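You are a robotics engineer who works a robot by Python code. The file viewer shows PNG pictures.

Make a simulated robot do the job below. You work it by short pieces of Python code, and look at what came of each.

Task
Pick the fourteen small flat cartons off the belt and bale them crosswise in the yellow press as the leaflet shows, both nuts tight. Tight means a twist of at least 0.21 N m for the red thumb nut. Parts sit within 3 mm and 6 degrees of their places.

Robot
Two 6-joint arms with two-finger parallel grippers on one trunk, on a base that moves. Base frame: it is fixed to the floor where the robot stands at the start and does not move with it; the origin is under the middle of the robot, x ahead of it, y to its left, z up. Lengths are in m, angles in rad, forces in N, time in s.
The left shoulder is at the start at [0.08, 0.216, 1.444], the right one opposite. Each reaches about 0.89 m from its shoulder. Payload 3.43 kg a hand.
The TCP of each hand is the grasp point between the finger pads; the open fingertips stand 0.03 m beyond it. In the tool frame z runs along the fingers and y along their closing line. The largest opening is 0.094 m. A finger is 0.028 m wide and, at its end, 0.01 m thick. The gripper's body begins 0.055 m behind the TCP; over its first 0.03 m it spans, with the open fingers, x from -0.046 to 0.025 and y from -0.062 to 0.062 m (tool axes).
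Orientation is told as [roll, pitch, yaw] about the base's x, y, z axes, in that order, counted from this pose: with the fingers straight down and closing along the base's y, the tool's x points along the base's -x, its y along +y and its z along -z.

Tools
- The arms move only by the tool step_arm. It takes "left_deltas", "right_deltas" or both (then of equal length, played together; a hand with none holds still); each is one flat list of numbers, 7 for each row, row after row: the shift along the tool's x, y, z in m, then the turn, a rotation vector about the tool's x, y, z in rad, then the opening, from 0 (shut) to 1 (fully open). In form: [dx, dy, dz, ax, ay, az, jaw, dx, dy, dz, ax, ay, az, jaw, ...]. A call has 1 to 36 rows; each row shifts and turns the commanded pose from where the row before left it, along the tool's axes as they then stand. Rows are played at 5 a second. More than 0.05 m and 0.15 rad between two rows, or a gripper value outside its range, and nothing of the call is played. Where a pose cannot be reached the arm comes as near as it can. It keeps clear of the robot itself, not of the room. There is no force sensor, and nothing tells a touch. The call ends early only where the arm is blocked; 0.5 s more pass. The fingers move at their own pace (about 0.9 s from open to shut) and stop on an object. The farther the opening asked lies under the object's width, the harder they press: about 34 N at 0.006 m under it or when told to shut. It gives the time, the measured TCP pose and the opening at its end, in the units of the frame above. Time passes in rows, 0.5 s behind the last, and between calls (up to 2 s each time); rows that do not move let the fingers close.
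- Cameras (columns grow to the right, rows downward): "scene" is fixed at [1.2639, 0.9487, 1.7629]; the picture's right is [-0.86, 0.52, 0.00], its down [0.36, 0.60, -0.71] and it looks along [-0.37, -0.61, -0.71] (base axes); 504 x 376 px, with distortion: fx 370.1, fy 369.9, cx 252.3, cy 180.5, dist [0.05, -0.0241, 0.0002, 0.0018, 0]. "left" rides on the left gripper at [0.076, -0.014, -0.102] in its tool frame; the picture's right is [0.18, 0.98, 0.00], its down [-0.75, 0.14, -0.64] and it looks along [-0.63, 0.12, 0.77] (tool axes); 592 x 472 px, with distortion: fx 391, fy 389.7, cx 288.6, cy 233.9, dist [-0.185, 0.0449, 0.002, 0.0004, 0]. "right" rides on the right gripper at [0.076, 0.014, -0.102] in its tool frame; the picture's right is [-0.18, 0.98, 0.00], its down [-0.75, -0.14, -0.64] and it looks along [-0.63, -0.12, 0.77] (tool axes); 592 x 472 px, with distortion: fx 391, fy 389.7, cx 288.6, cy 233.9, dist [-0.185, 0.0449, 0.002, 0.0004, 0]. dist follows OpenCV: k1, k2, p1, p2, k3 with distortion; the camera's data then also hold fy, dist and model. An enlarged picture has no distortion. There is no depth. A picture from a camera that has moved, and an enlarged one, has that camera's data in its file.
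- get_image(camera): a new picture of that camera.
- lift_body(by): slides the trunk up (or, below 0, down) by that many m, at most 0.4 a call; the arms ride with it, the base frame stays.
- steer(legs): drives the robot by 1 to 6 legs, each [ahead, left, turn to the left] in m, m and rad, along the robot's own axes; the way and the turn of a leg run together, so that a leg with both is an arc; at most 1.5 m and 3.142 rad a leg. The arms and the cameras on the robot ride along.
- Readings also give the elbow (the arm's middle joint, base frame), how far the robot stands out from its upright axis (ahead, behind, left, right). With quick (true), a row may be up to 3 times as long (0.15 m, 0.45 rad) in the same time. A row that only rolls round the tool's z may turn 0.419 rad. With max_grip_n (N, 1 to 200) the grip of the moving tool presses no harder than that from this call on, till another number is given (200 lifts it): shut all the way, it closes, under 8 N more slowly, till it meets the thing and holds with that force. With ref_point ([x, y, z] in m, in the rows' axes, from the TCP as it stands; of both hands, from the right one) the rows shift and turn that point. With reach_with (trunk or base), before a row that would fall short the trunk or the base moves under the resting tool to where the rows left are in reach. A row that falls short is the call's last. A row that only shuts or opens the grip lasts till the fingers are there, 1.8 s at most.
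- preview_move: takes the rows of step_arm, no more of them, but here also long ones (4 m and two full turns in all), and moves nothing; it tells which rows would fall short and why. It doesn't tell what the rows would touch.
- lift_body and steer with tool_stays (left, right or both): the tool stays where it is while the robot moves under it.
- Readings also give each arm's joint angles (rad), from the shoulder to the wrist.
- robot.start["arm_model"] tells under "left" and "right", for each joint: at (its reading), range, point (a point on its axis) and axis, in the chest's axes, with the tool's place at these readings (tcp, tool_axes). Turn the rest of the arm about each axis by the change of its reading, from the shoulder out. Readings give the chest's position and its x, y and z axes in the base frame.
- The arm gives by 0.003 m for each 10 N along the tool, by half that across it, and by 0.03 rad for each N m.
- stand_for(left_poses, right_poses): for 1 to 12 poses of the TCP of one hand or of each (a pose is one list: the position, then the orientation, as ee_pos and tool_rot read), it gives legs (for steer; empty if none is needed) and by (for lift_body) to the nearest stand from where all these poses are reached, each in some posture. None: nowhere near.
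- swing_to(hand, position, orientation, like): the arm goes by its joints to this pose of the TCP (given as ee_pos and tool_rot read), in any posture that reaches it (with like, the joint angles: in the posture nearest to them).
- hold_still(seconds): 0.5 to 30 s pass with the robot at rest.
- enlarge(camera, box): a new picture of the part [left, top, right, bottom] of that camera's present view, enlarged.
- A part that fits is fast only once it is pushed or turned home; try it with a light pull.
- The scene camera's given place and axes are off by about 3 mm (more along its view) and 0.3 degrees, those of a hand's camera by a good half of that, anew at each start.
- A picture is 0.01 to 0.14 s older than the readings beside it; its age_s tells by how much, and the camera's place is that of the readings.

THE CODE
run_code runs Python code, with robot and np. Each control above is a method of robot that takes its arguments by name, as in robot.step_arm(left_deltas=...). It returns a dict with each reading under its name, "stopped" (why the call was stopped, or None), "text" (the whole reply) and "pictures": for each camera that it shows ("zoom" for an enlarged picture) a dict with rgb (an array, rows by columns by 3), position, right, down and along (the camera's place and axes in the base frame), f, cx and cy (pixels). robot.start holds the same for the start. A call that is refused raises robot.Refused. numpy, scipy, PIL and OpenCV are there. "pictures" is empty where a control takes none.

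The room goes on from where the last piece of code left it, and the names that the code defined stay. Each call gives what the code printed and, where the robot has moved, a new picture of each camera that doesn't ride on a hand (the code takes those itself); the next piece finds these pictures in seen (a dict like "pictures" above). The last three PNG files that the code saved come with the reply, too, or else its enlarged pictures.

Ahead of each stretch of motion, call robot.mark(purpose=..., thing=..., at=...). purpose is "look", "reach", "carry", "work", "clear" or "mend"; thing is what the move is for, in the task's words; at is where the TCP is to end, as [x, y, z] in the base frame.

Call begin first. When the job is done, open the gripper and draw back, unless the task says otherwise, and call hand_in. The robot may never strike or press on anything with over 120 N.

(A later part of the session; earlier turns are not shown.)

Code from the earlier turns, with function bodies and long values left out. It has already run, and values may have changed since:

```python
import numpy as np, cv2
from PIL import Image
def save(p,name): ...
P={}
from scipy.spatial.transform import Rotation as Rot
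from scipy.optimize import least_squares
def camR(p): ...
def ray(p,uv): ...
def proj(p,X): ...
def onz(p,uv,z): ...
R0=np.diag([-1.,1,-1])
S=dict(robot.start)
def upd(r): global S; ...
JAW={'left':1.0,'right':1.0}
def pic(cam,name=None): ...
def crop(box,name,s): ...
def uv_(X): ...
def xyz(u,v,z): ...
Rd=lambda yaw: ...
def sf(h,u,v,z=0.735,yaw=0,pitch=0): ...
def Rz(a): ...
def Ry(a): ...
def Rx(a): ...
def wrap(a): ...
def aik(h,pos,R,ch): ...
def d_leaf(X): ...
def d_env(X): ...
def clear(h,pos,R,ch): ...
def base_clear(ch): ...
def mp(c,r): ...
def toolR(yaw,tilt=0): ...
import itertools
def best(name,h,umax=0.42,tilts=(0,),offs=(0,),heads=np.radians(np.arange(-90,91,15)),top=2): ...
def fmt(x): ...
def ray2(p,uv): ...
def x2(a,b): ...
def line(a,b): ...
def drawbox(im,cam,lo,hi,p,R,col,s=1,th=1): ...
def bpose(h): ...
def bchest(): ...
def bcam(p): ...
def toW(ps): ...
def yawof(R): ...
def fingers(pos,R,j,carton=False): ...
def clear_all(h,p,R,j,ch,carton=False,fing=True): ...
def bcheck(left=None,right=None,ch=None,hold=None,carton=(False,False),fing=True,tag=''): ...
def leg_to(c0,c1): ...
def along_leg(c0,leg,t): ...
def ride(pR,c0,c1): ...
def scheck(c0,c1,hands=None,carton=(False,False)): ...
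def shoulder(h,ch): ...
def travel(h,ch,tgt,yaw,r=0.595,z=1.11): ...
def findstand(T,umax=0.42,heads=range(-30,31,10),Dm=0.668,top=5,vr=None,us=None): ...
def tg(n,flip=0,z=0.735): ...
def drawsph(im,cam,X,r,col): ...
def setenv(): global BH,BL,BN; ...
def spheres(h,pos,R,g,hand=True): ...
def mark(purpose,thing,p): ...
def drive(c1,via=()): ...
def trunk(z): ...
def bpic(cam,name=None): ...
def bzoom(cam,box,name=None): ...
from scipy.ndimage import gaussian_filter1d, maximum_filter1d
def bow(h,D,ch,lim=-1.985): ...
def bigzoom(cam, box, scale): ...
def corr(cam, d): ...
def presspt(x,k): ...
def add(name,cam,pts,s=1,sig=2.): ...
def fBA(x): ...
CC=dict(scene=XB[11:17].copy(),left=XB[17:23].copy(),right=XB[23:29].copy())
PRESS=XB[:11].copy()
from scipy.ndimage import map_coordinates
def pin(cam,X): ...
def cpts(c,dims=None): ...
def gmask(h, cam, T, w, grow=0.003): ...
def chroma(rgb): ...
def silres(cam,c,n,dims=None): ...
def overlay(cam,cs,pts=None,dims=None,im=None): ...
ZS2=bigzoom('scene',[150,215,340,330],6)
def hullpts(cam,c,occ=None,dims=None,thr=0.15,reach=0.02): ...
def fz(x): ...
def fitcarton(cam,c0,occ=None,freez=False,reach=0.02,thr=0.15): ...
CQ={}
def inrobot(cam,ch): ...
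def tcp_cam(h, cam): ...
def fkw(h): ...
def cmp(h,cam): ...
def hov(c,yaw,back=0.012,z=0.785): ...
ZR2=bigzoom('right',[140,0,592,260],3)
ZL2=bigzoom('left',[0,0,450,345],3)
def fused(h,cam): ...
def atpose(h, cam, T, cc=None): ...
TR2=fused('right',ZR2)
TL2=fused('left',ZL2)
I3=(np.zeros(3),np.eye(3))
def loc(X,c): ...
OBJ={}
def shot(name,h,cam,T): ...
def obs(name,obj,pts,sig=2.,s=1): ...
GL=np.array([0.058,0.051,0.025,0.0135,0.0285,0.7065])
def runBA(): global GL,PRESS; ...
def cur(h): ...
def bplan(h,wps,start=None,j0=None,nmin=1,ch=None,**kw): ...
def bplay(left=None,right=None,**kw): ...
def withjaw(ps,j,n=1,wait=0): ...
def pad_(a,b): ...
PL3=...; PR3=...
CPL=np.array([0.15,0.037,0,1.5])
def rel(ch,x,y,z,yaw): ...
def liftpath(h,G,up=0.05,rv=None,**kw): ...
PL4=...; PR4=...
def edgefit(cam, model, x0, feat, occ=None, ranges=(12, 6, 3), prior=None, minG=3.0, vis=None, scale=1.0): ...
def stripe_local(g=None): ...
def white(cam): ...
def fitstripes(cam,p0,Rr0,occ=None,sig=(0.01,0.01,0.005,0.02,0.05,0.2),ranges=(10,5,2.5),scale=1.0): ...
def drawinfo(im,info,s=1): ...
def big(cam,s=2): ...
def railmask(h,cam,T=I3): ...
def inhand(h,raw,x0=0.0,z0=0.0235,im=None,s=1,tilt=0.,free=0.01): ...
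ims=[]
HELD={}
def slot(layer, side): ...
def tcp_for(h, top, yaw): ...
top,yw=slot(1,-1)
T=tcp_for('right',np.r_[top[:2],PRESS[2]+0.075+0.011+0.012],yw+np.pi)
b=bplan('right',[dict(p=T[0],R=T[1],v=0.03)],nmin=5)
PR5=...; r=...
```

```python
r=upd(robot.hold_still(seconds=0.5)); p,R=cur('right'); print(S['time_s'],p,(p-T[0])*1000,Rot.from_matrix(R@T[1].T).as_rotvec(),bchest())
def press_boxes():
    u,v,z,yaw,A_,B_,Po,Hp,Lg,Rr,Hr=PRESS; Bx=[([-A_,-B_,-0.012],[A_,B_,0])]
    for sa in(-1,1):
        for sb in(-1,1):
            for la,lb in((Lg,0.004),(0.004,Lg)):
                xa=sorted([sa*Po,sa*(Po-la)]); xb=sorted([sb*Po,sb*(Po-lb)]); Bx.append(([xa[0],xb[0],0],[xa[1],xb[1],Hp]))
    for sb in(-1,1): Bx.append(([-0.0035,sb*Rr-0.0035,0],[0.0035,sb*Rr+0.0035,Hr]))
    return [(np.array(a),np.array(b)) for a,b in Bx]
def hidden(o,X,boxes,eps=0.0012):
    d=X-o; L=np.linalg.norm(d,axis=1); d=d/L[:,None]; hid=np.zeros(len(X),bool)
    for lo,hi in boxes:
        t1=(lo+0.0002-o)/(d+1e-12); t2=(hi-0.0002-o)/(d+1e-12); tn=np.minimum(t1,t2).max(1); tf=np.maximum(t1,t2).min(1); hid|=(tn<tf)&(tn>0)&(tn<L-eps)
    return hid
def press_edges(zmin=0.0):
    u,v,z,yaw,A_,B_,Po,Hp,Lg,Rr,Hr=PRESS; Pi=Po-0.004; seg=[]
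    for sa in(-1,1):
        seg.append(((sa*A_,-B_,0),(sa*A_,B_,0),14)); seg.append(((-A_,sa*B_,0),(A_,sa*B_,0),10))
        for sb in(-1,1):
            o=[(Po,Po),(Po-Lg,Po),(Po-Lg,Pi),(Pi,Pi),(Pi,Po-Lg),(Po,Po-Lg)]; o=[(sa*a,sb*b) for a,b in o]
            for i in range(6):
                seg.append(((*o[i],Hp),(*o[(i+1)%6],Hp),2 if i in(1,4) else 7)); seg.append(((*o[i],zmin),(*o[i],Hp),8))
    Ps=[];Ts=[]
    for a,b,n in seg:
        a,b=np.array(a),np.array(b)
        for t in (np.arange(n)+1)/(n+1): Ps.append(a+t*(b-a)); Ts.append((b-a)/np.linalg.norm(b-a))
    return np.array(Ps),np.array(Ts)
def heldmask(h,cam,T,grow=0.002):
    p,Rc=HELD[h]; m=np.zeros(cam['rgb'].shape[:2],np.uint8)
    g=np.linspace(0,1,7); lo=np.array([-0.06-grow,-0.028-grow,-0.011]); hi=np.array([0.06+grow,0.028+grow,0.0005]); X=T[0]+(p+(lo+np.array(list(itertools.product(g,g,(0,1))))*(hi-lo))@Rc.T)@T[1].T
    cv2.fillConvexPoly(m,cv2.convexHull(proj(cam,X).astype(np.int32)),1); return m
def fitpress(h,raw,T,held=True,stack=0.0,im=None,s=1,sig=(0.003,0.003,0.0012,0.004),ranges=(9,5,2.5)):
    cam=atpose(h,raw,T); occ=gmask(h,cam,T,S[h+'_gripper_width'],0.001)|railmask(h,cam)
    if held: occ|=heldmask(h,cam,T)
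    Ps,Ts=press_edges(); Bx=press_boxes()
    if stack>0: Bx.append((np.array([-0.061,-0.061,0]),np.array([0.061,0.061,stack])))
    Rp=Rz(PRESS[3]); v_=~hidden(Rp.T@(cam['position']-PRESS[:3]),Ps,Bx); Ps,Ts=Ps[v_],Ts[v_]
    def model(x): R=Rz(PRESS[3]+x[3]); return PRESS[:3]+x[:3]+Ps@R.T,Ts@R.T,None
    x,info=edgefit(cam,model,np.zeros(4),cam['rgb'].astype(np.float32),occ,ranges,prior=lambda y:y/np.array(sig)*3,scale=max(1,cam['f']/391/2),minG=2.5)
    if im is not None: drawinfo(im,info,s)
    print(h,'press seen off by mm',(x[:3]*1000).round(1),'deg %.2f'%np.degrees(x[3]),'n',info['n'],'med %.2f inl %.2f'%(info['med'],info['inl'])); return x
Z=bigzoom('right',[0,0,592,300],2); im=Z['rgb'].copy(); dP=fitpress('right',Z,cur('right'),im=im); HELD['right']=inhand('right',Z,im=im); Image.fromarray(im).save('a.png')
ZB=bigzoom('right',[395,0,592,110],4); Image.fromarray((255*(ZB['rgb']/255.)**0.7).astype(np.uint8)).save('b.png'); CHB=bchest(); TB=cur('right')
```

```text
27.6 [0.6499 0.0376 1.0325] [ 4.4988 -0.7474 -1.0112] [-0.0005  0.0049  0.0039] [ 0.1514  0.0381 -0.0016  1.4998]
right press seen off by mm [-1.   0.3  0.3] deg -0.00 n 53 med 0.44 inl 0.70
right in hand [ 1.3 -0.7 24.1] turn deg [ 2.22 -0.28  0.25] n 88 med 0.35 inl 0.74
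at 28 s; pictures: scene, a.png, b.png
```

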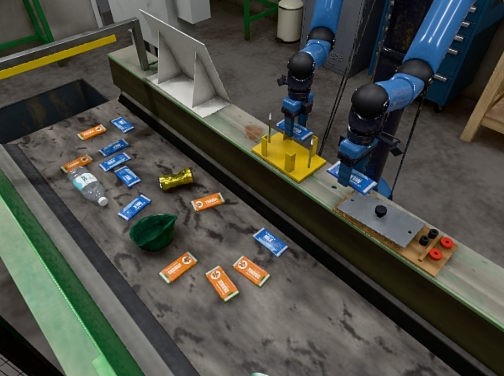

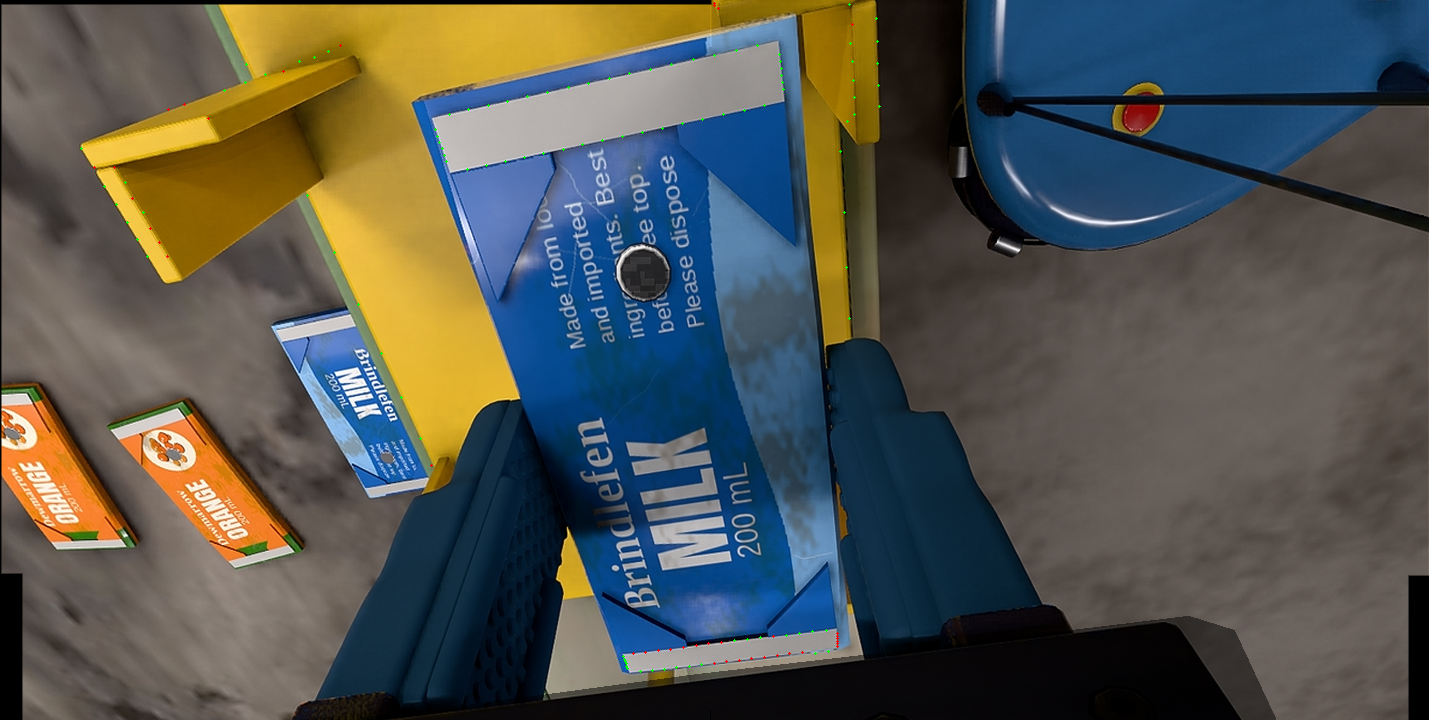

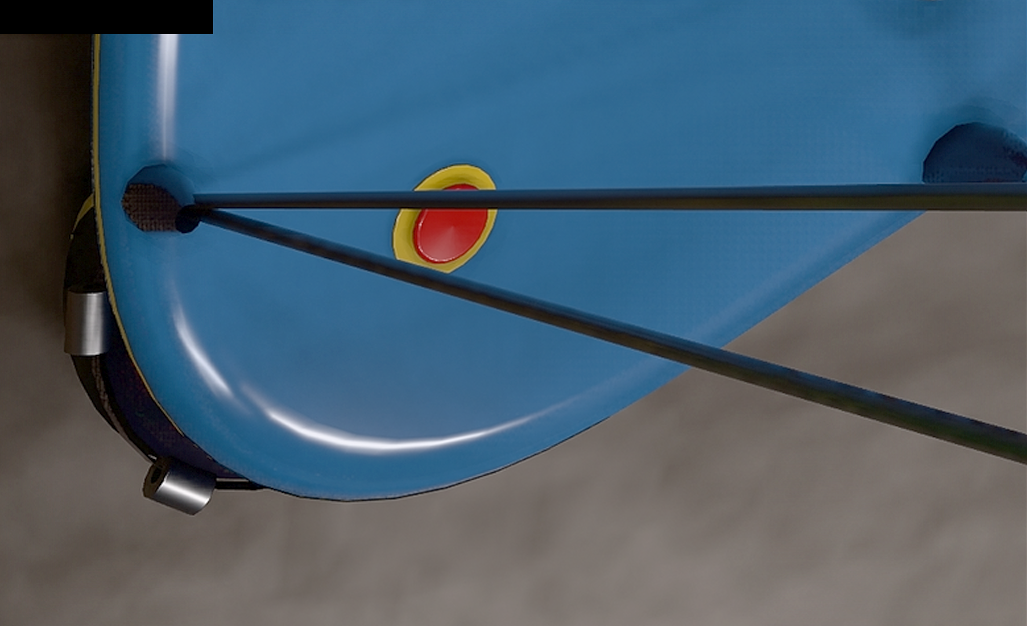

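```python
def descend(h,top,yaw,dP,lift=0.0004):
    p,R=cur(h); T=tcp_for(h,top+dP[:3]*[1,1,0.5]+[0,0,lift],yaw+dP[3]*0.5)
    ps=bplan(h,[dict(p=[*T[0][:2],p[2]-0.004],R=T[1],v=0.008,b=0.002),dict(p=[*T[0][:2],p[2]-0.02],v=0.010,b=0),dict(p=T[0]+[0,0,0.006],v=0.025,b=0),dict(p=T[0],v=0.006)]) if p[2]-T[0][2]>0.03 else bplan(h,[dict(p=[*T[0][:2],p[2]-0.003],R=T[1],v=0.008,b=0.002),dict(p=T[0],v=0.008)])
    return ps,T
b,T=descend('right',top,yw+np.pi,dP)
print(np.round([x[0] for x in b],4)); bcheck(None,b,fing=False)
bplay(None,b)
Z=bigzoom('right',[0,0,592,300],2); im=Z['rgb'].copy(); dP2=fitpress('right',Z,cur('right'),im=im); H2=inhand('right',Z,im=im); Image.fromarray(im).save('a.png')
def inpress(h,Hh,dP):
    p,R=cur(h); X=Rz(-PRESS[3]-dP[3])@(p+R@Hh[0]-PRESS[:3]-dP[:3]); print('carton top in press mm',(X*1000).round(1),'yaw %.2f'%np.degrees(yawof(R@Hh[1]@R0)-PRESS[3]-dP[3])); return X
inpress('right',H2,dP2)
```

```text
[[0.6449 0.0386 1.0284]
 [0.6444 0.0387 1.0192]
 [0.6444 0.0387 1.0091]
 [0.6444 0.0387 0.9879]
 [0.6444 0.0387 0.9647]
 [0.6444 0.0387 0.9523]
 [0.6444 0.0387 0.947 ]]
 left rows 1 clear 0.210 knob/28 D 0.579 q1 0.14..0.14 q2max 0.61 q6min -1.96 q7 -1.72..-1.72 
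 right rows 7 clear 0.004 press/27 D 0.582 q1 -0.48..-0.48 q2max 0.33 q6min -1.89 q7 -1.09..-1.09 
 arm to arm 0.186 OK
right t 29.4 p [0.6438 0.0383 0.9507] yaw 89.5 w 0.0541 err mm [-0.7 -0.4  3.7] rot [ 0.005 -0.003 -0.005]
right press seen off by mm [-1.2 -0.6 -0.7] deg 0.07 n 29 med 0.35 inl 0.79
right in hand [ 4.7 -0.  -7.2] turn deg [-0.    0.    0.36] n 16 med 0.20 inl 0.75
carton top in press mm [-31.7  -2.8  47.2] yaw 89.98
at 29 s; pictures: scene, a.png
```

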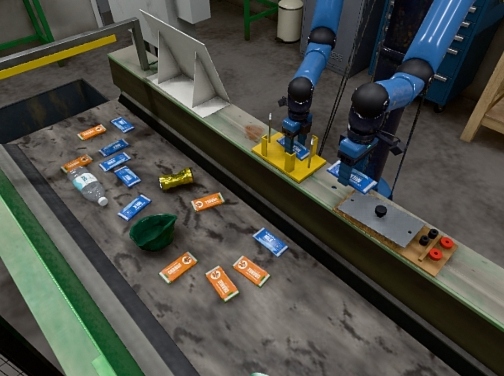

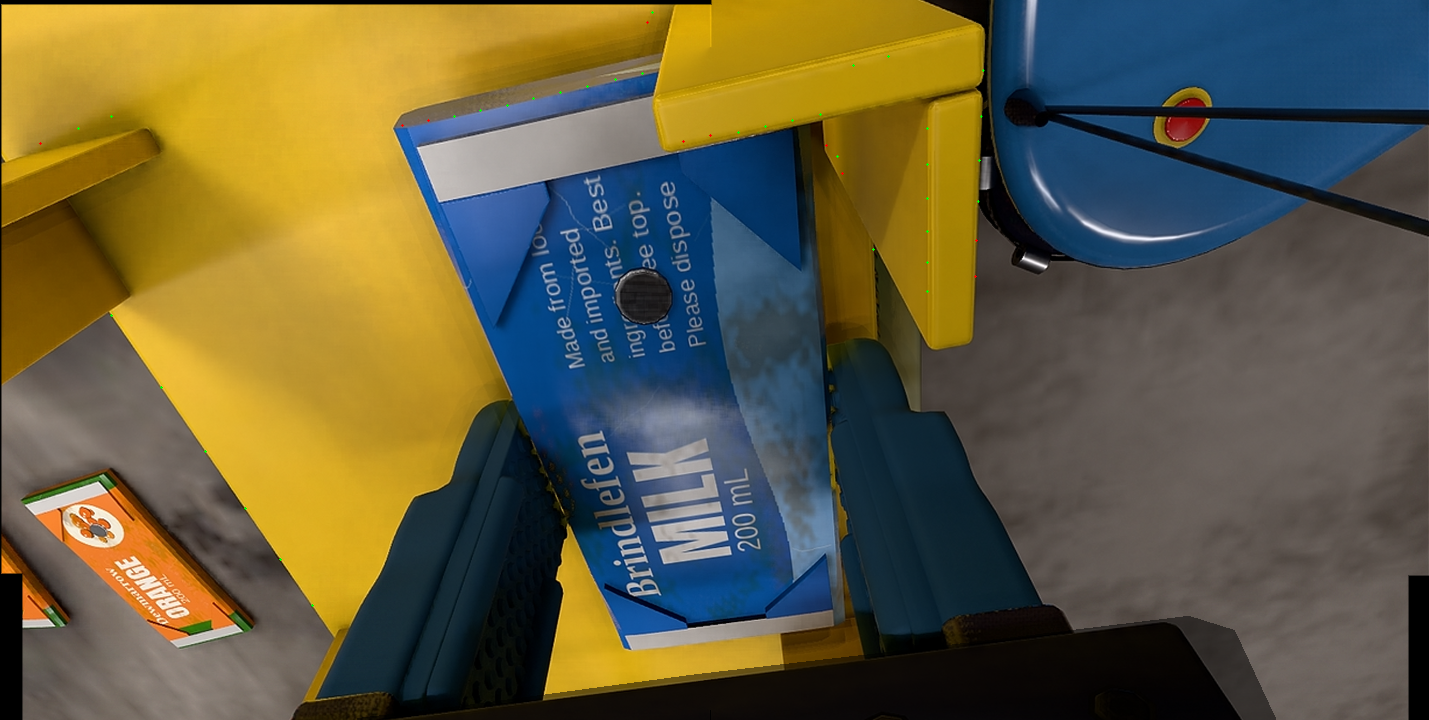

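```python
ZS=bigzoom('scene',[250,100,334,180],6); Image.fromarray(big(ZS)).save('a.png')
cam=atpose('right',Z,I3)
Ps=np.array([[0.0584,-0.0248,0],[0.0513,-0.0248,0],[-0.0513,-0.0248,0],[-0.0584,-0.0248,0],[-0.0513,0.0248,0],[-0.0584,0.0248,0]])
uvs=np.array([(416,147),(441,203),(622,636),(627,648),(833,611),(833,625)],float)
def f(x): return (proj(cam,x[:3]+Ps@Rot.from_rotvec(x[3:]).as_matrix().T)-uvs).ravel()
s=least_squares(f,[0,0,0.024,0,0,0]); print(s.x[:3]*1000,np.degrees(s.x[3:]),s.fun.round(1))
```

```text
[ 0.7631  0.2861 19.7403] [-0.3835 10.9991  1.2469] [ 1.   0.5 -0.9 -0.2 -1.9 -2.4  0.   2.1  0.5 -2.   1.2  1.7]
at 29 s; pictures: a.png
```

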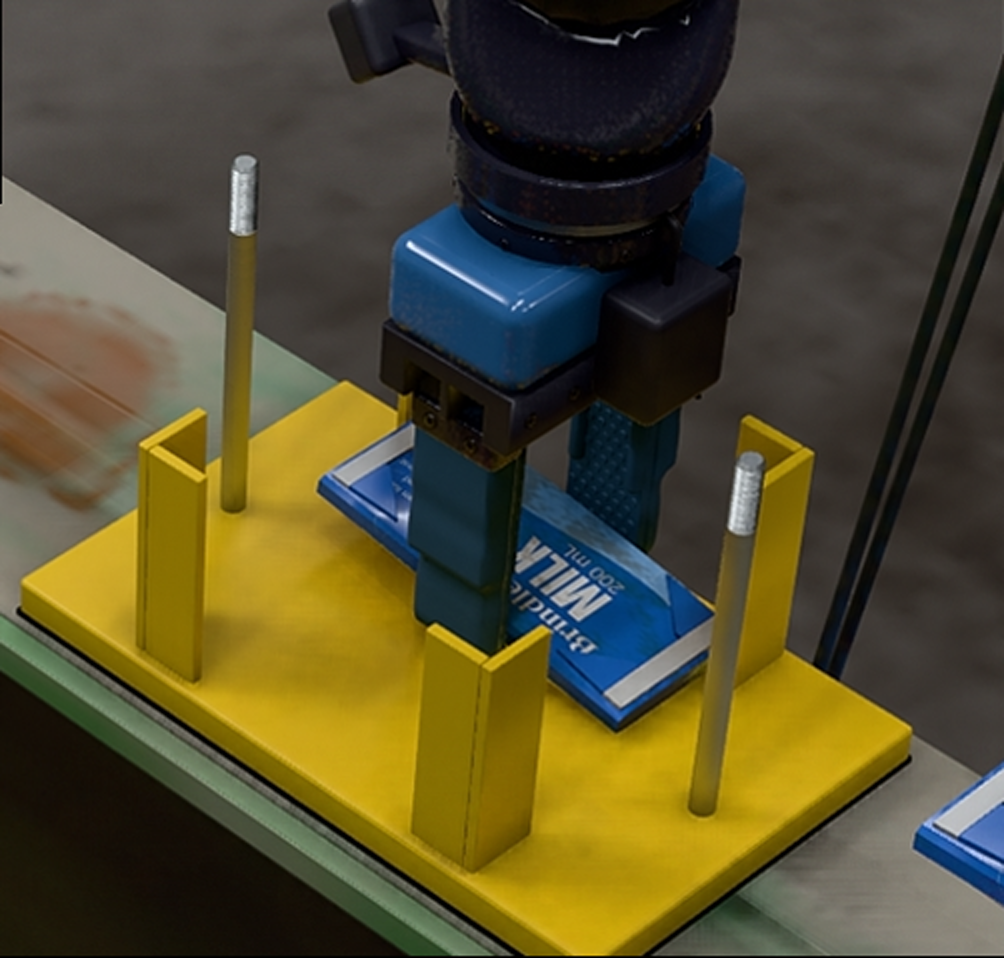

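```python
p,R=cur('right'); piv=np.array([p[0],PRESS[1]+0.0575,PRESS[2]]); Rr=Rx(np.radians(7.0))
pn=piv+Rr@(p-piv)+[0.001,0.0015,0.0007+0.0037]; Rn=Rr@toolR(np.radians(89.9))
print(p,pn)
b=bplan('right',[dict(p=p+[0,0,0.004],v=0.006,b=0.001),dict(p=pn,R=Rn,v=0.006,w=0.04)])
mark('mend','blue carton',pn)
bplay(None,withjaw(b,0.66,wait=1))
Z=bigzoom('right',[0,0,592,300],2); save(Z,'a.png')
```

```text
[0.6438 0.0383 0.9507] [0.6448 0.0355 0.948 ]
right t 31.1 p [0.6455 0.0359 0.9461] yaw 89.8 w 0.0618 err mm [ 0.7  0.4 -1.9] rot [-0.002 -0.002 -0.002]
at 31 s; pictures: scene, a.png
```

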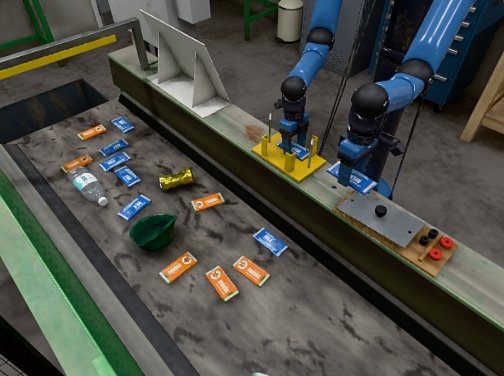

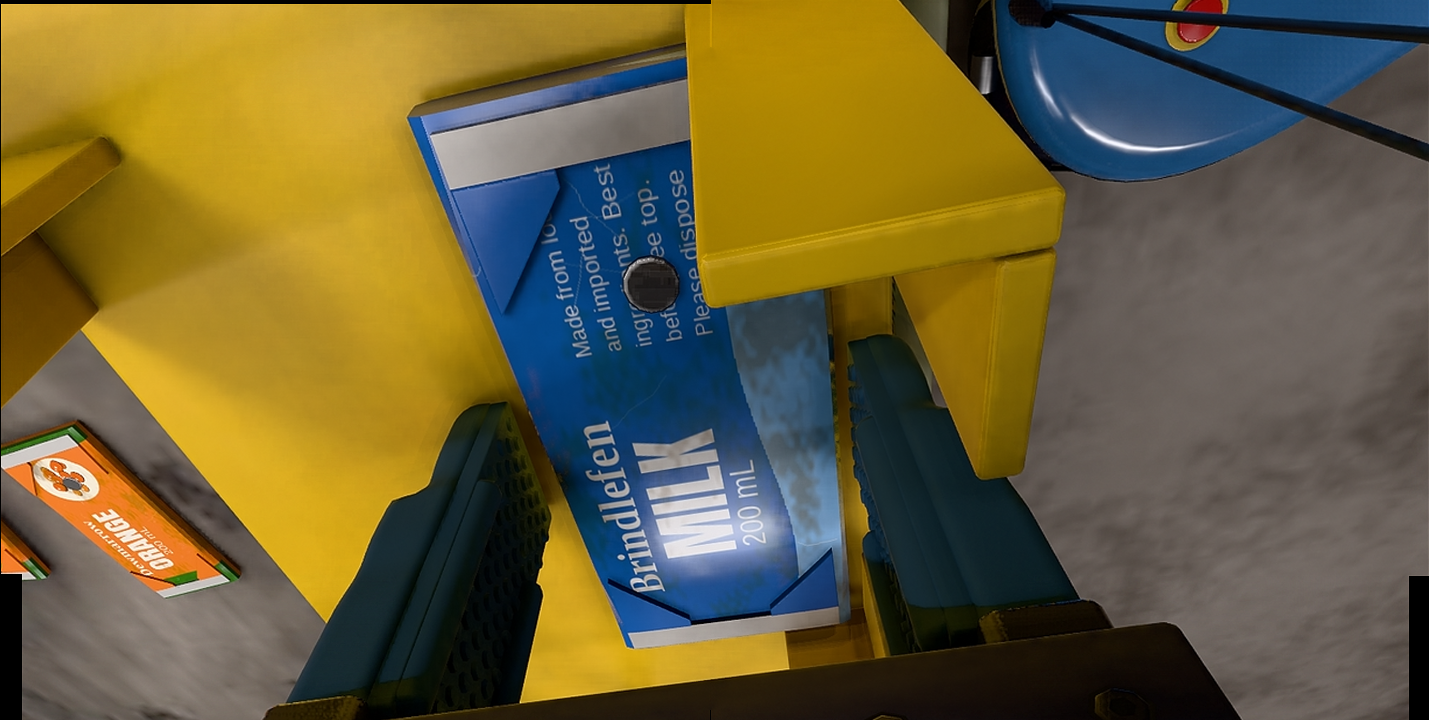

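```python
camS=corr(ZS2,CC['scene']); F=white(camS); out=[]
for n in['B1','B2','B3','O1','O2','O3']:
    c=CQ[n]
    def model(x):
        Ps,Ts,Is=stripe_local([x[3],x[4],x[5]]); R=Rz(x[2]); return np.r_[x[:2],0.7075]+Ps@R.T,Ts@R.T,Is@R.T
    x,info=edgefit(camS,model,np.r_[c[:2],c[3],GL[:3]],F,None,(5,3,2))
    print(n,x.round(4),'mid %.4f'%((x[3]+x[4])/2),'med %.2f'%info['med'],((x[:2]-c[:2])*1000).round(1))
print(GL)
# outline against the stripes, from the close right-hand view on the belt (top edge and lower edge)
cR2=atpose('right',ZR2,TR2); cL2=atpose('left',ZL2,TL2)
for z in (0.707,0.7055,0.697):
    print(z,'B3',loc(onz(cR2,[(252,215),(655,133),(256,208),(651,127),(440,867),(711,830)],z),OBJ['B3'])[:,:2].round(4).tolist())
    print(z,'B1',loc(onz(cL2,[(902,143),(1291,227),(905,136),(1287,220),(833,826),(1104,868)],z),OBJ['B1'])[:,:2].round(4).tolist())
```

```text
B1 [ 0.9524  0.3935 -0.1733  0.058   0.051   0.0257] mid 0.0545 med 0.24 [-0.3 -0.7]
B2 [0.8729 0.1509 1.589  0.058  0.0509 0.0247] mid 0.0544 med 0.22 [0.1 1. ]
B3 [ 0.9527 -0.0044 -2.5695  0.0583  0.051   0.0246] mid 0.0546 med 0.11 [-0.2  1.6]
O1 [ 1.0962  0.156  -1.7066  0.0581  0.0511  0.0248] mid 0.0546 med 0.18 [-0.9  0.4]
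O2 [ 0.9996  0.1879 -1.4538  0.0581  0.051   0.0249] mid 0.0545 med 0.14 [-0.4  0.5]
O3 [ 1.1609  0.0147 -3.1232  0.058   0.051   0.0247] mid 0.0545 med 0.08 [-1.  1.]
[0.0584 0.0513 0.0248 0.0134 0.0289 0.707 ]
0.707 B3 [[0.0607, 0.0273], [0.0605, -0.0276], [0.0614, 0.0265], [0.0613, -0.0272], [-0.0581, 0.0263], [-0.0583, -0.0276]]
0.707 B1 [[-0.0605, -0.0272], [-0.0607, 0.0267], [-0.0614, -0.0269], [-0.0615, 0.0259], [0.0579, -0.0272], [0.0584, 0.0275]]
0.7055 B3 [[0.0604, 0.0276], [0.0603, -0.0277], [0.0612, 0.0268], [0.061, -0.0273], [-0.0593, 0.0267], [-0.0595, -0.0277]]
0.7055 B1 [[-0.0602, -0.0273], [-0.0605, 0.0271], [-0.0611, -0.027], [-0.0612, 0.0262], [0.0592, -0.0273], [0.0596, 0.0278]]
0.697 B3 [[0.059, 0.0294], [0.0589, -0.0285], [0.0598, 0.0286], [0.0597, -0.028], [-0.0664, 0.0285], [-0.0666, -0.0285]]
0.697 B1 [[-0.0588, -0.028], [-0.059, 0.029], [-0.0597, -0.0276], [-0.0598, 0.0281], [0.0662, -0.0279], [0.0667, 0.0298]]
at 31 s; pictures: none, as the robot has not moved
```

```python
GL[:3]=[0.058,0.051,0.02475]; GL[5]=0.7083
def slot(layer,side):
    yaw=PRESS[3]; off=np.array([side*0.0302,0,0]) if layer%2 else np.array([0,side*0.0302,0])
    return np.r_[PRESS[:2],PRESS[2]+THK*layer]+Rz(yaw)@off, yaw+(-np.pi/2 if layer%2 else 0)
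THK=0.011
def lying(h,raw,T,layer,side,dP,im=None,held=False,s=1,extra=None):
    cam=atpose(h,raw,T); occ=gmask(h,cam,T,S[h+'_gripper_width'],0.0)|railmask(h,cam)
    if held: occ|=heldmask(h,cam,T)
    top,yw=slot(layer,side); top=top+dP[:3]
    p,R,info=fitstripes(cam,top,Rz(yw+dP[3]),occ,sig=(0.01,0.01,0.003,0.003,0.003,0.1),scale=max(1,cam['f']/391/2),ranges=(14,7,3))
    if im is not None: drawinfo(im,info,s)
    d=Rz(-PRESS[3])@(p-top); print('layer',layer,'side',side,'off by mm',(d*1000).round(1),'deg %.2f'%np.degrees(wrap(np.arctan2(R[1,0],R[0,0])-yw-dP[3])),'n',info['n'],'med %.2f inl %.2f'%(info['med'],info['inl'])); return d
im=Z['rgb'].copy(); dP=fitpress('right',Z,cur('right'),im=im,held=False,stack=0.011); lying('right',Z,cur('right'),1,-1,dP,im=im); Image.fromarray(im).save('b.png')
HELD['left']=inhand('left',bigzoom('left',[195,0,425,300],3))
def hoverT(h,layer,side,flip,gap=0.005):
    top,yw=slot(layer,side); return tcp_for(h,np.r_[top[:2],PRESS[2]+PRESS[7]+THK+gap],wrap(yw+flip*np.pi))
def over(h,T,z=1.092,**kw):
    return bplan(h,[dict(p=[*T[0][:2],z],R=T[1],b=0.02),dict(p=T[0]+[0,0,0.012],v=0.025,b=0),dict(p=T[0],v=0.008)],**kw)
def away(h,G,j=0.80,z=1.075,rv=None,**kw):
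    p,R=cur(h); w2=dict(p=G[0],R=G[1],j=j)
    if rv is not None: w2['rv']=rv
    return bplan(h,[dict(p=[*p[:2],p[2]+0.02],v=0.015,b=0),dict(p=[*p[:2],max(z,p[2]+0.05)],R=toolR(yawof(R)),v=0.04,b=0.025),w2],**kw)
def delay(h,ps,n): p,R=cur(h); return [(p,R,JAW[h])]*n+ps
for x in findstand(dict(left=(np.r_[CQ['O2'][:2],0.731],toolR(CQ['O2'][3])),right=(np.r_[CQ['O4'][:2],0.731],toolR(CQ['O4'][3]))),heads=[-10,-5,0],us=(0.42,),top=4): print(x)
C2=np.array([0.42,0.03,np.radians(-5),1.5]); c0=bchest()
GR=ride(travel('right',C2,CQ['O4'],CQ['O4'][3],r=0.55),C2,c0)
TH_=hoverT('left',1,1,0)
b=away('right',GR); a=delay('left',over('left',TH_),5); print(GR[0],TH_[0])
ok=bcheck(a,b,carton=(True,False))
```

```text
right press seen off by mm [-0.2 -0.3  0.4] deg 0.00 n 22 med 0.52 inl 0.64
layer 1 side -1 off by mm [-1.3  0.6  0.3] deg -0.22 n 73 med 0.66 inl 0.70
left in hand [ 0.4  0.7 25.2] turn deg [ 0.08 -1.45 -0.05] n 79 med 0.27 inl 0.73
(0.051, 'left', 'rod2', 0.42, 0.047, -10.0, 1.413)
(0.051, 'left', 'rod2', 0.42, 0.047, -5.0, 1.394)
(0.046, 'right', 'rod1', 0.42, 0.072, -10.0, 1.409)
(0.043, 'right', 'rod1', 0.42, 0.072, -5.0, 1.389)
[ 0.7701 -0.0708  1.1101] [0.7061 0.0366 1.0275]
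 left rows 18 clear 0.000 press/37 D 0.586 q1 -0.43..0.15 q2max 0.61 q6min -1.98 q7 -1.72..-1.15 
 right rows 20 clear -0.014 press/31 D 0.580 q1 -0.47..-0.20 q2max 0.63 q6min -1.98 q7 -1.13..0.46 
 arm to arm -0.031 OK
at 31 s; pictures: b.png
```

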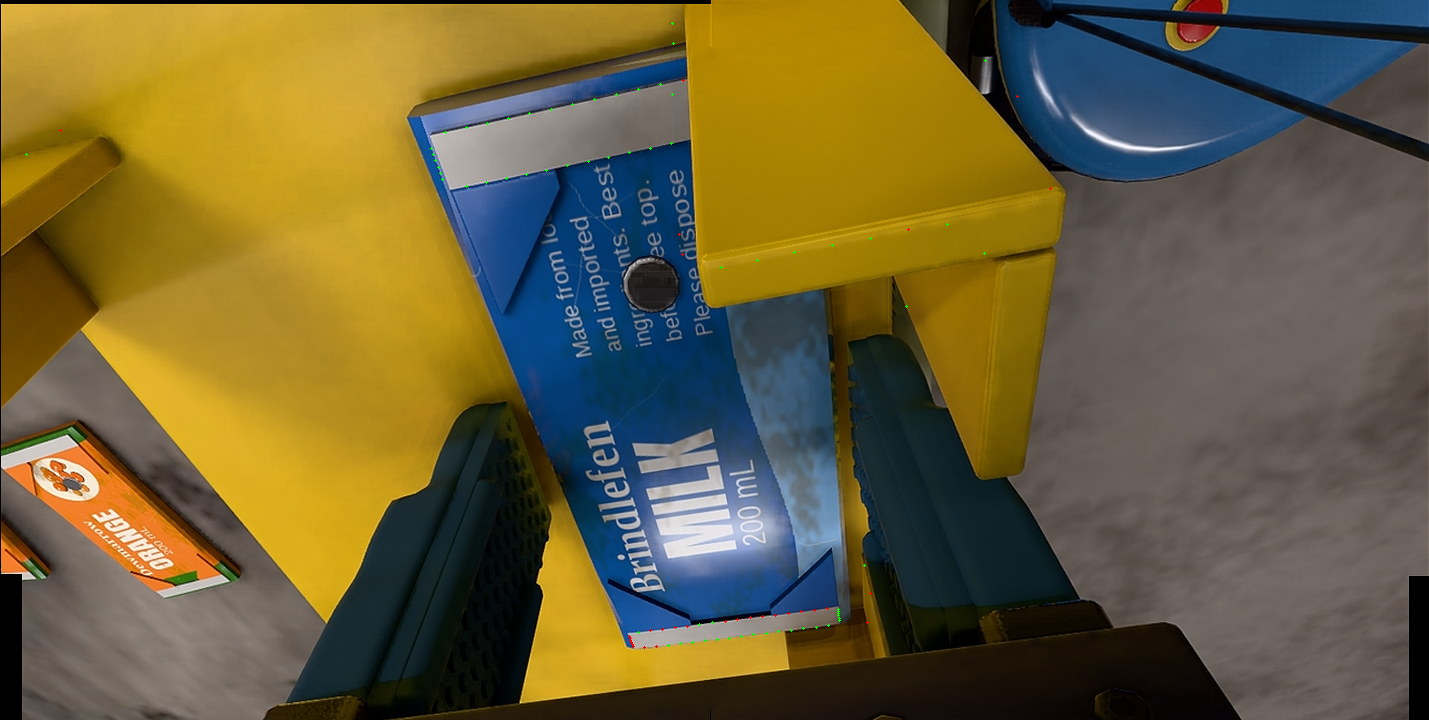

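```python
def drawpress(im,cam,dP=np.zeros(4),s=1):
    for lo,hi in press_boxes():
        Cn=np.array(list(itertools.product(*zip(lo,hi))))@Rz(PRESS[3]+dP[3]).T+PRESS[:3]+dP[:3]
        for i in range(8):
            for b_ in(1,2,4):
                if not i&b_:
                    X=Cn[i]+np.linspace(0,1,30)[:,None]*(Cn[i|b_]-Cn[i]); zc=((X-cam['position'])@camR(cam))[:,2]; X=X[(zc>0.01)&(np.linalg.norm(pin(cam,X),axis=1)<1.3)]
                    if len(X)>1: cv2.polylines(im,[(((proj(cam,X)+0.5)*s-0.5)*16).astype(np.int32)],False,(255,0,255),1,cv2.LINE_AA,4)
im=Z['rgb'].copy(); cam=atpose('right',Z,cur('right')); drawpress(im,cam); occ=gmask('right',cam,cur('right'),0.062,0.001); im[occ>0]//=2; Image.fromarray(im).save('a.png')
cam=atpose('right',PR5,TB); im=big(PR5,2.5); drawpress(im,cam,s=2.5); Image.fromarray(im[:800]).save('b.png')
```

```text
at 31 s; pictures: a.png, b.png
```

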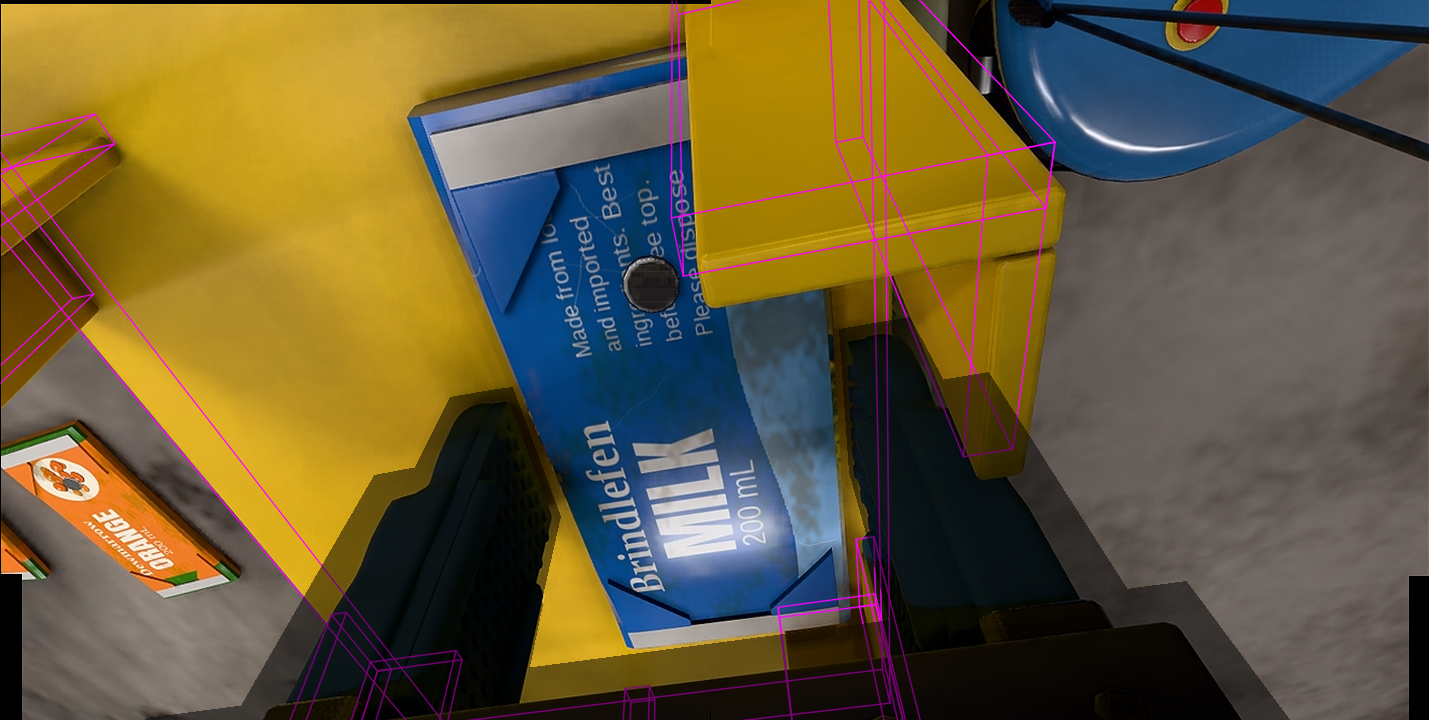

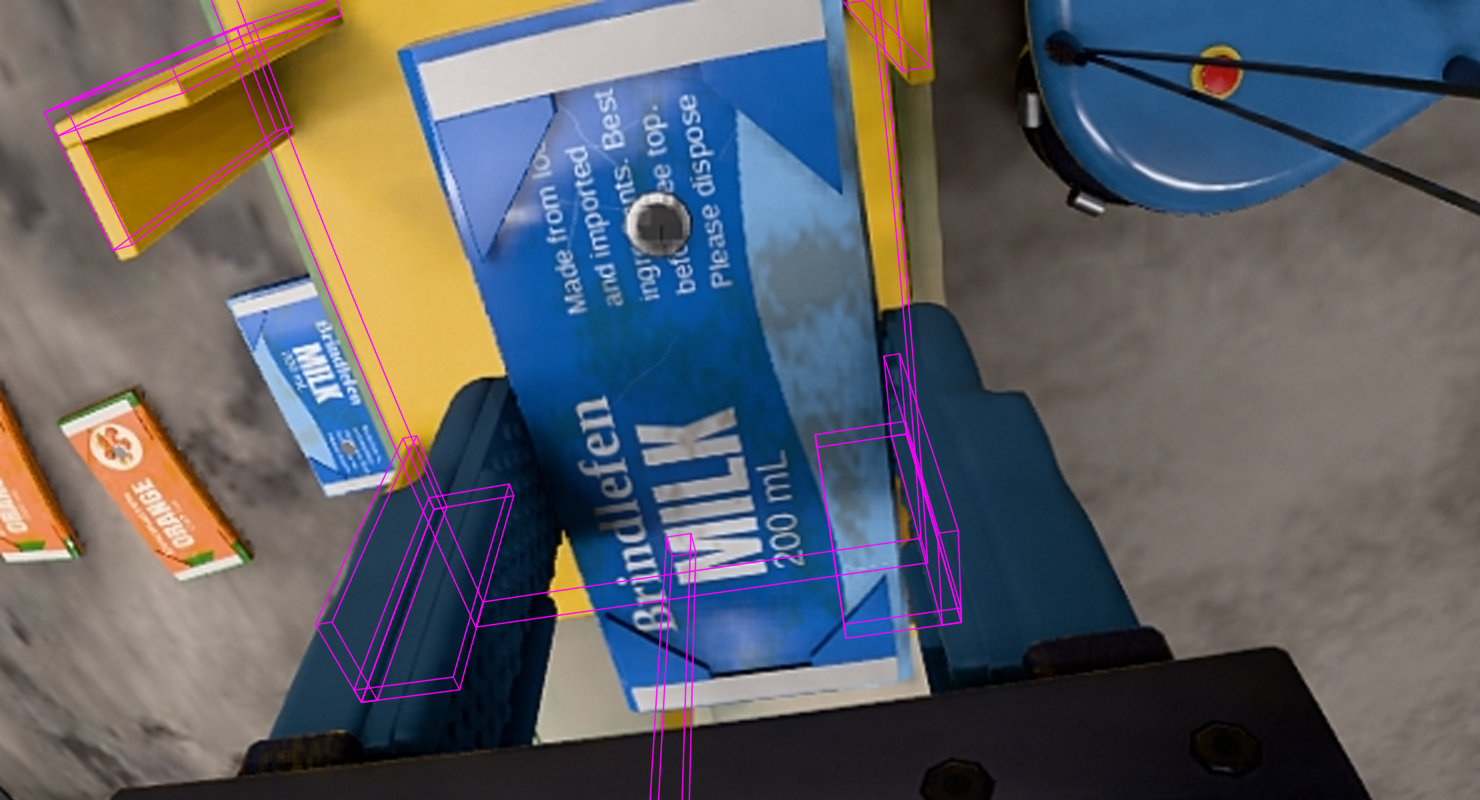

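```python
def coarse(cam,X,Tn,occ,rng=0.007,step=0.0005,zs=(-0.002,0,0.002),blur=None,feat=None,pol=None):
    sc=cam['f']/391; I=cv2.GaussianBlur((cam['rgb'] if feat is None else feat).astype(np.float32),(0,0),blur or 0.8*sc)
    if I.ndim==2: I=I[...,None]
    gx=np.stack([cv2.Sobel(I[...,c],cv2.CV_32F,1,0)/8*sc for c in range(I.shape[2])],-1); gy=np.stack([cv2.Sobel(I[...,c],cv2.CV_32F,0,1)/8*sc for c in range(I.shape[2])],-1); H_,W_=I.shape[:2]
    k=(np.linalg.norm(pin(cam,X),axis=1)<1.25)&(((X-cam['position'])@camR(cam))[:,2]>0.02); X,Tn=X[k],Tn[k]
    uv=proj(cam,X); t=proj(cam,X+1e-4*Tn)-uv; t/=np.linalg.norm(t,axis=1,keepdims=True)+1e-12; n=np.c_[-t[:,1],t[:,0]]
    if pol is not None: n*=np.sign(((proj(cam,X+1e-4*pol[k])-uv)*n).sum(1))[:,None]
    J=np.stack([(proj(cam,X+1e-3*e)-proj(cam,X-1e-3*e))/2e-3 for e in np.eye(3)],-1)
    g=np.arange(-rng,rng+1e-9,step); D=np.array(list(itertools.product(g,g,zs))); Q=np.round(uv[None]+np.einsum('nij,dj->dni',J,D)).astype(int)
    ins=(Q[...,0]>=0)&(Q[...,1]>=0)&(Q[...,0]<W_)&(Q[...,1]<H_); qx=np.clip(Q[...,0],0,W_-1); qy=np.clip(Q[...,1],0,H_-1); ins&=occ[qy,qx]==0
    gn=gx[qy,qx]*n[None,:,0,None]+gy[qy,qx]*n[None,:,1,None]; gt=gx[qy,qx]*t[None,:,0,None]+gy[qy,qx]*t[None,:,1,None]
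    v=(np.linalg.norm(gn,axis=2) if pol is None else gn[...,0])-np.linalg.norm(gt,axis=2); v=np.clip(v,0,None); v=v/(v+6)
    score=(v*ins).sum(1)/(ins.sum(1)+8); i=score.argmax(); far=np.linalg.norm((D-D[i])[:,:2],axis=1)>0.002
    return D[i],score[i],score[far].max()
def fitpress(h,raw,T,held=True,stack=0.0,im=None,s=1,sig=(0.005,0.005,0.0015,0.004),rng=0.007,d0=np.zeros(3)):
    if h=='scene': cam=corr(raw,CC['scene']); occ=(cam['rgb'].sum(2)==0).astype(np.uint8)
    else:
        cam=atpose(h,raw,T); occ=gmask(h,cam,T,S[h+'_gripper_width'],0.0003)|railmask(h,cam)
        if held: occ|=heldmask(h,cam,T,0.001)
    Ps,Ts=press_edges(); Bx=press_boxes()
    if stack>0: Bx.append((np.array([-0.06,-0.06,0]),np.array([0.06,0.06,stack])))
    Rp=Rz(PRESS[3]); v_=~hidden(Rp.T@(cam['position']-PRESS[:3]-d0),Ps,Bx); Ps,Ts=Ps[v_],Ts[v_]
    d,s1,s2=coarse(cam,PRESS[:3]+d0+Ps@Rp.T,Ts@Rp.T,occ,rng=rng)
    def model(x): R=Rz(PRESS[3]+x[3]); return PRESS[:3]+x[:3]+Ps@R.T,Ts@R.T,None
    x,info=edgefit(cam,model,np.r_[d0+d,0],cam['rgb'].astype(np.float32),occ,(4,3,2),prior=lambda y:(y-np.r_[d0,0])/np.array(sig),scale=max(1,cam['f']/391/1.5),minG=2.0)
    if im is not None: drawpress(im,cam,x,s); drawinfo(im,info,s)
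    print(h,'press seen off by mm',(x[:3]*1000).round(1),'deg %.2f'%np.degrees(x[3]),'n',info['n'],'med %.2f inl %.2f'%(info['med'],info['inl']),'coarse',(d*1000).round(1),'%.2f/%.2f'%(s1,s2)); return x
im=Z['rgb'].copy(); dP=fitpress('right',Z,cur('right'),im=im,held=False,stack=0.011); lying('right',Z,cur('right'),1,-1,dP,im=im); Image.fromarray(im).save('a.png')
im=big(PR5,2.5); fitpress('right',PR5,TB,im=im,s=2.5); Image.fromarray(im[:800]).save('b.png')
```

```text
right press seen off by mm [-0.8  2.3  0.4] deg -0.29 n 55 med 0.36 inl 0.80 coarse [-1.   2.5  0. ] 0.44/0.34
layer 1 side -1 off by mm [-0.7 -2.   0.3] deg 0.06 n 73 med 0.65 inl 0.70
right press seen off by mm [-0.5  2.1  0.2] deg -0.01 n 97 med 0.33 inl 0.89 coarse [-0.5  2.   0. ] 0.62/0.53
at 31 s; pictures: a.png, b.png
```

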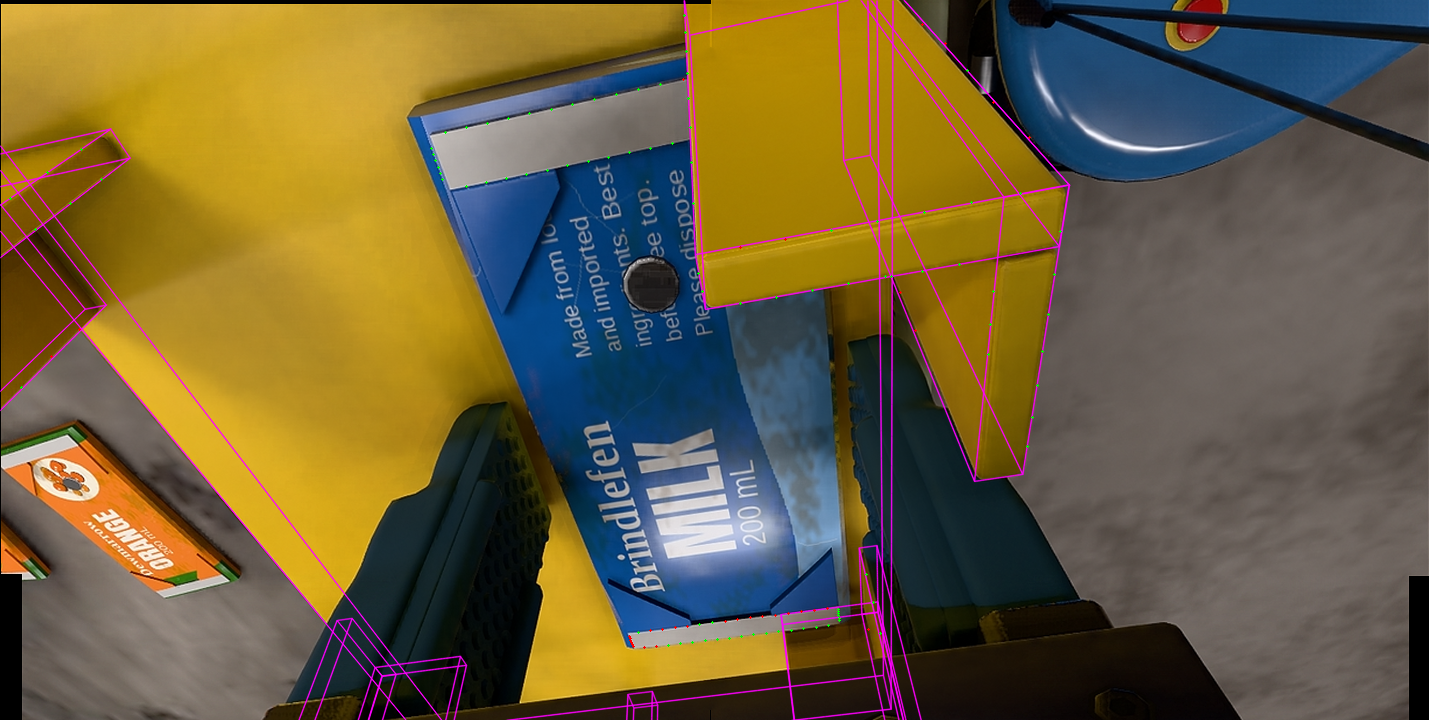

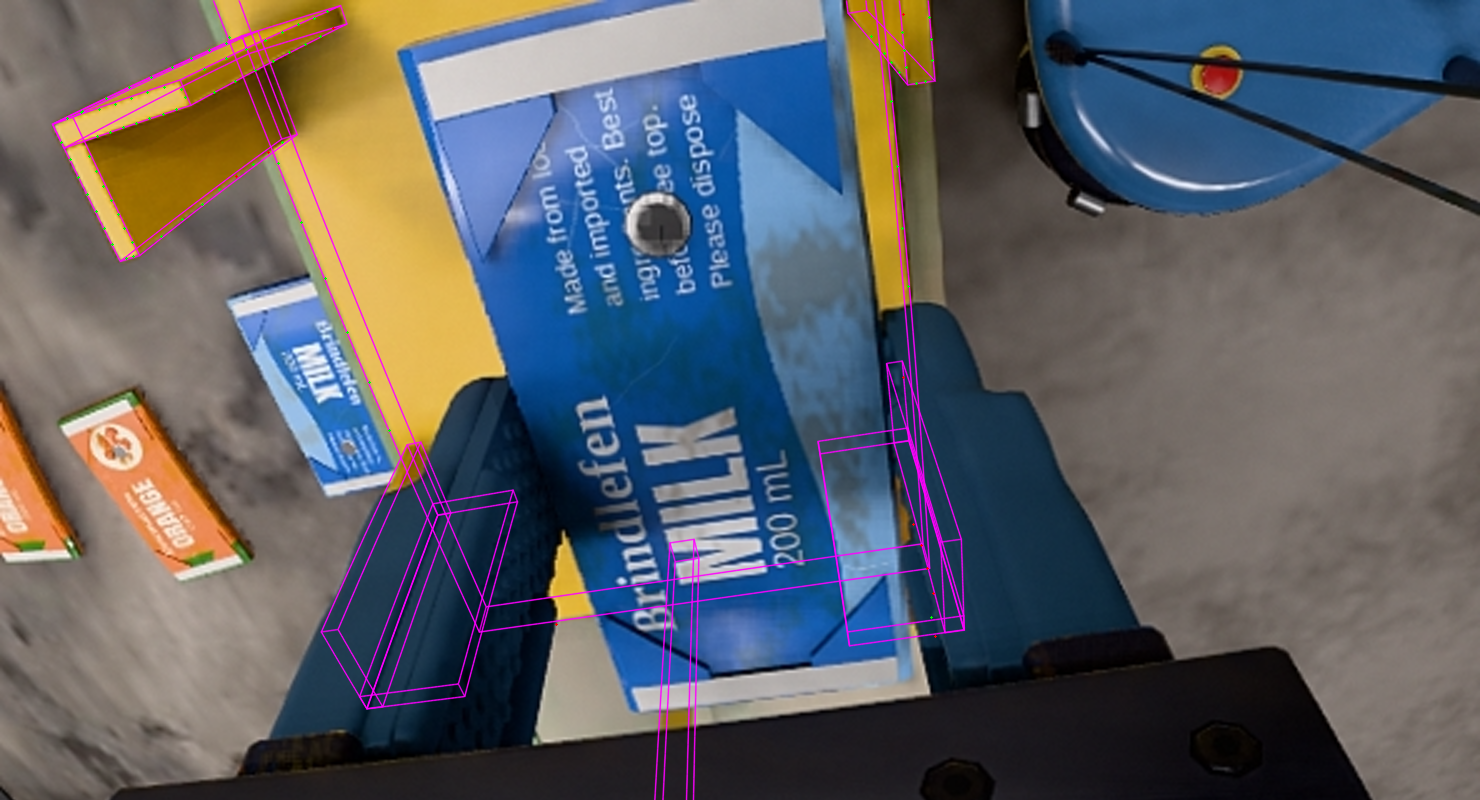

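```python
p,R=cur('right'); pn=p+[0.0002,0.002,0.0006]
mark('mend','blue carton',pn)
b=[(p,R,0.0),(p+[0.0001,0.001,0.0006],R,0.0),(pn,R,0.0),(pn,R,0.0),(pn,R,0.66)]
bplay(None,b,max_grip_n=16)
Z=bigzoom('right',[0,0,592,300],2); im=Z['rgb'].copy(); dP=fitpress('right',Z,cur('right'),im=im,held=False,stack=0.011); lying('right',Z,cur('right'),1,-1,dP,im=im); Image.fromarray(im).save('a.png')
```

```text
right t 33.0 p [0.6454 0.0366 0.9457] yaw 90.3 w 0.0619 err mm [-0.2 -1.3 -1. ] rot [-0.002  0.001  0.009]
right press seen off by mm [-0.7  1.8  0. ] deg -0.34 n 55 med 0.39 inl 0.78 coarse [-1.  2.  0.] 0.49/0.34
layer 1 side -1 off by mm [-0.9 -1.9  1. ] deg 0.30 n 74 med 0.38 inl 0.73
at 33 s; pictures: scene, a.png
```

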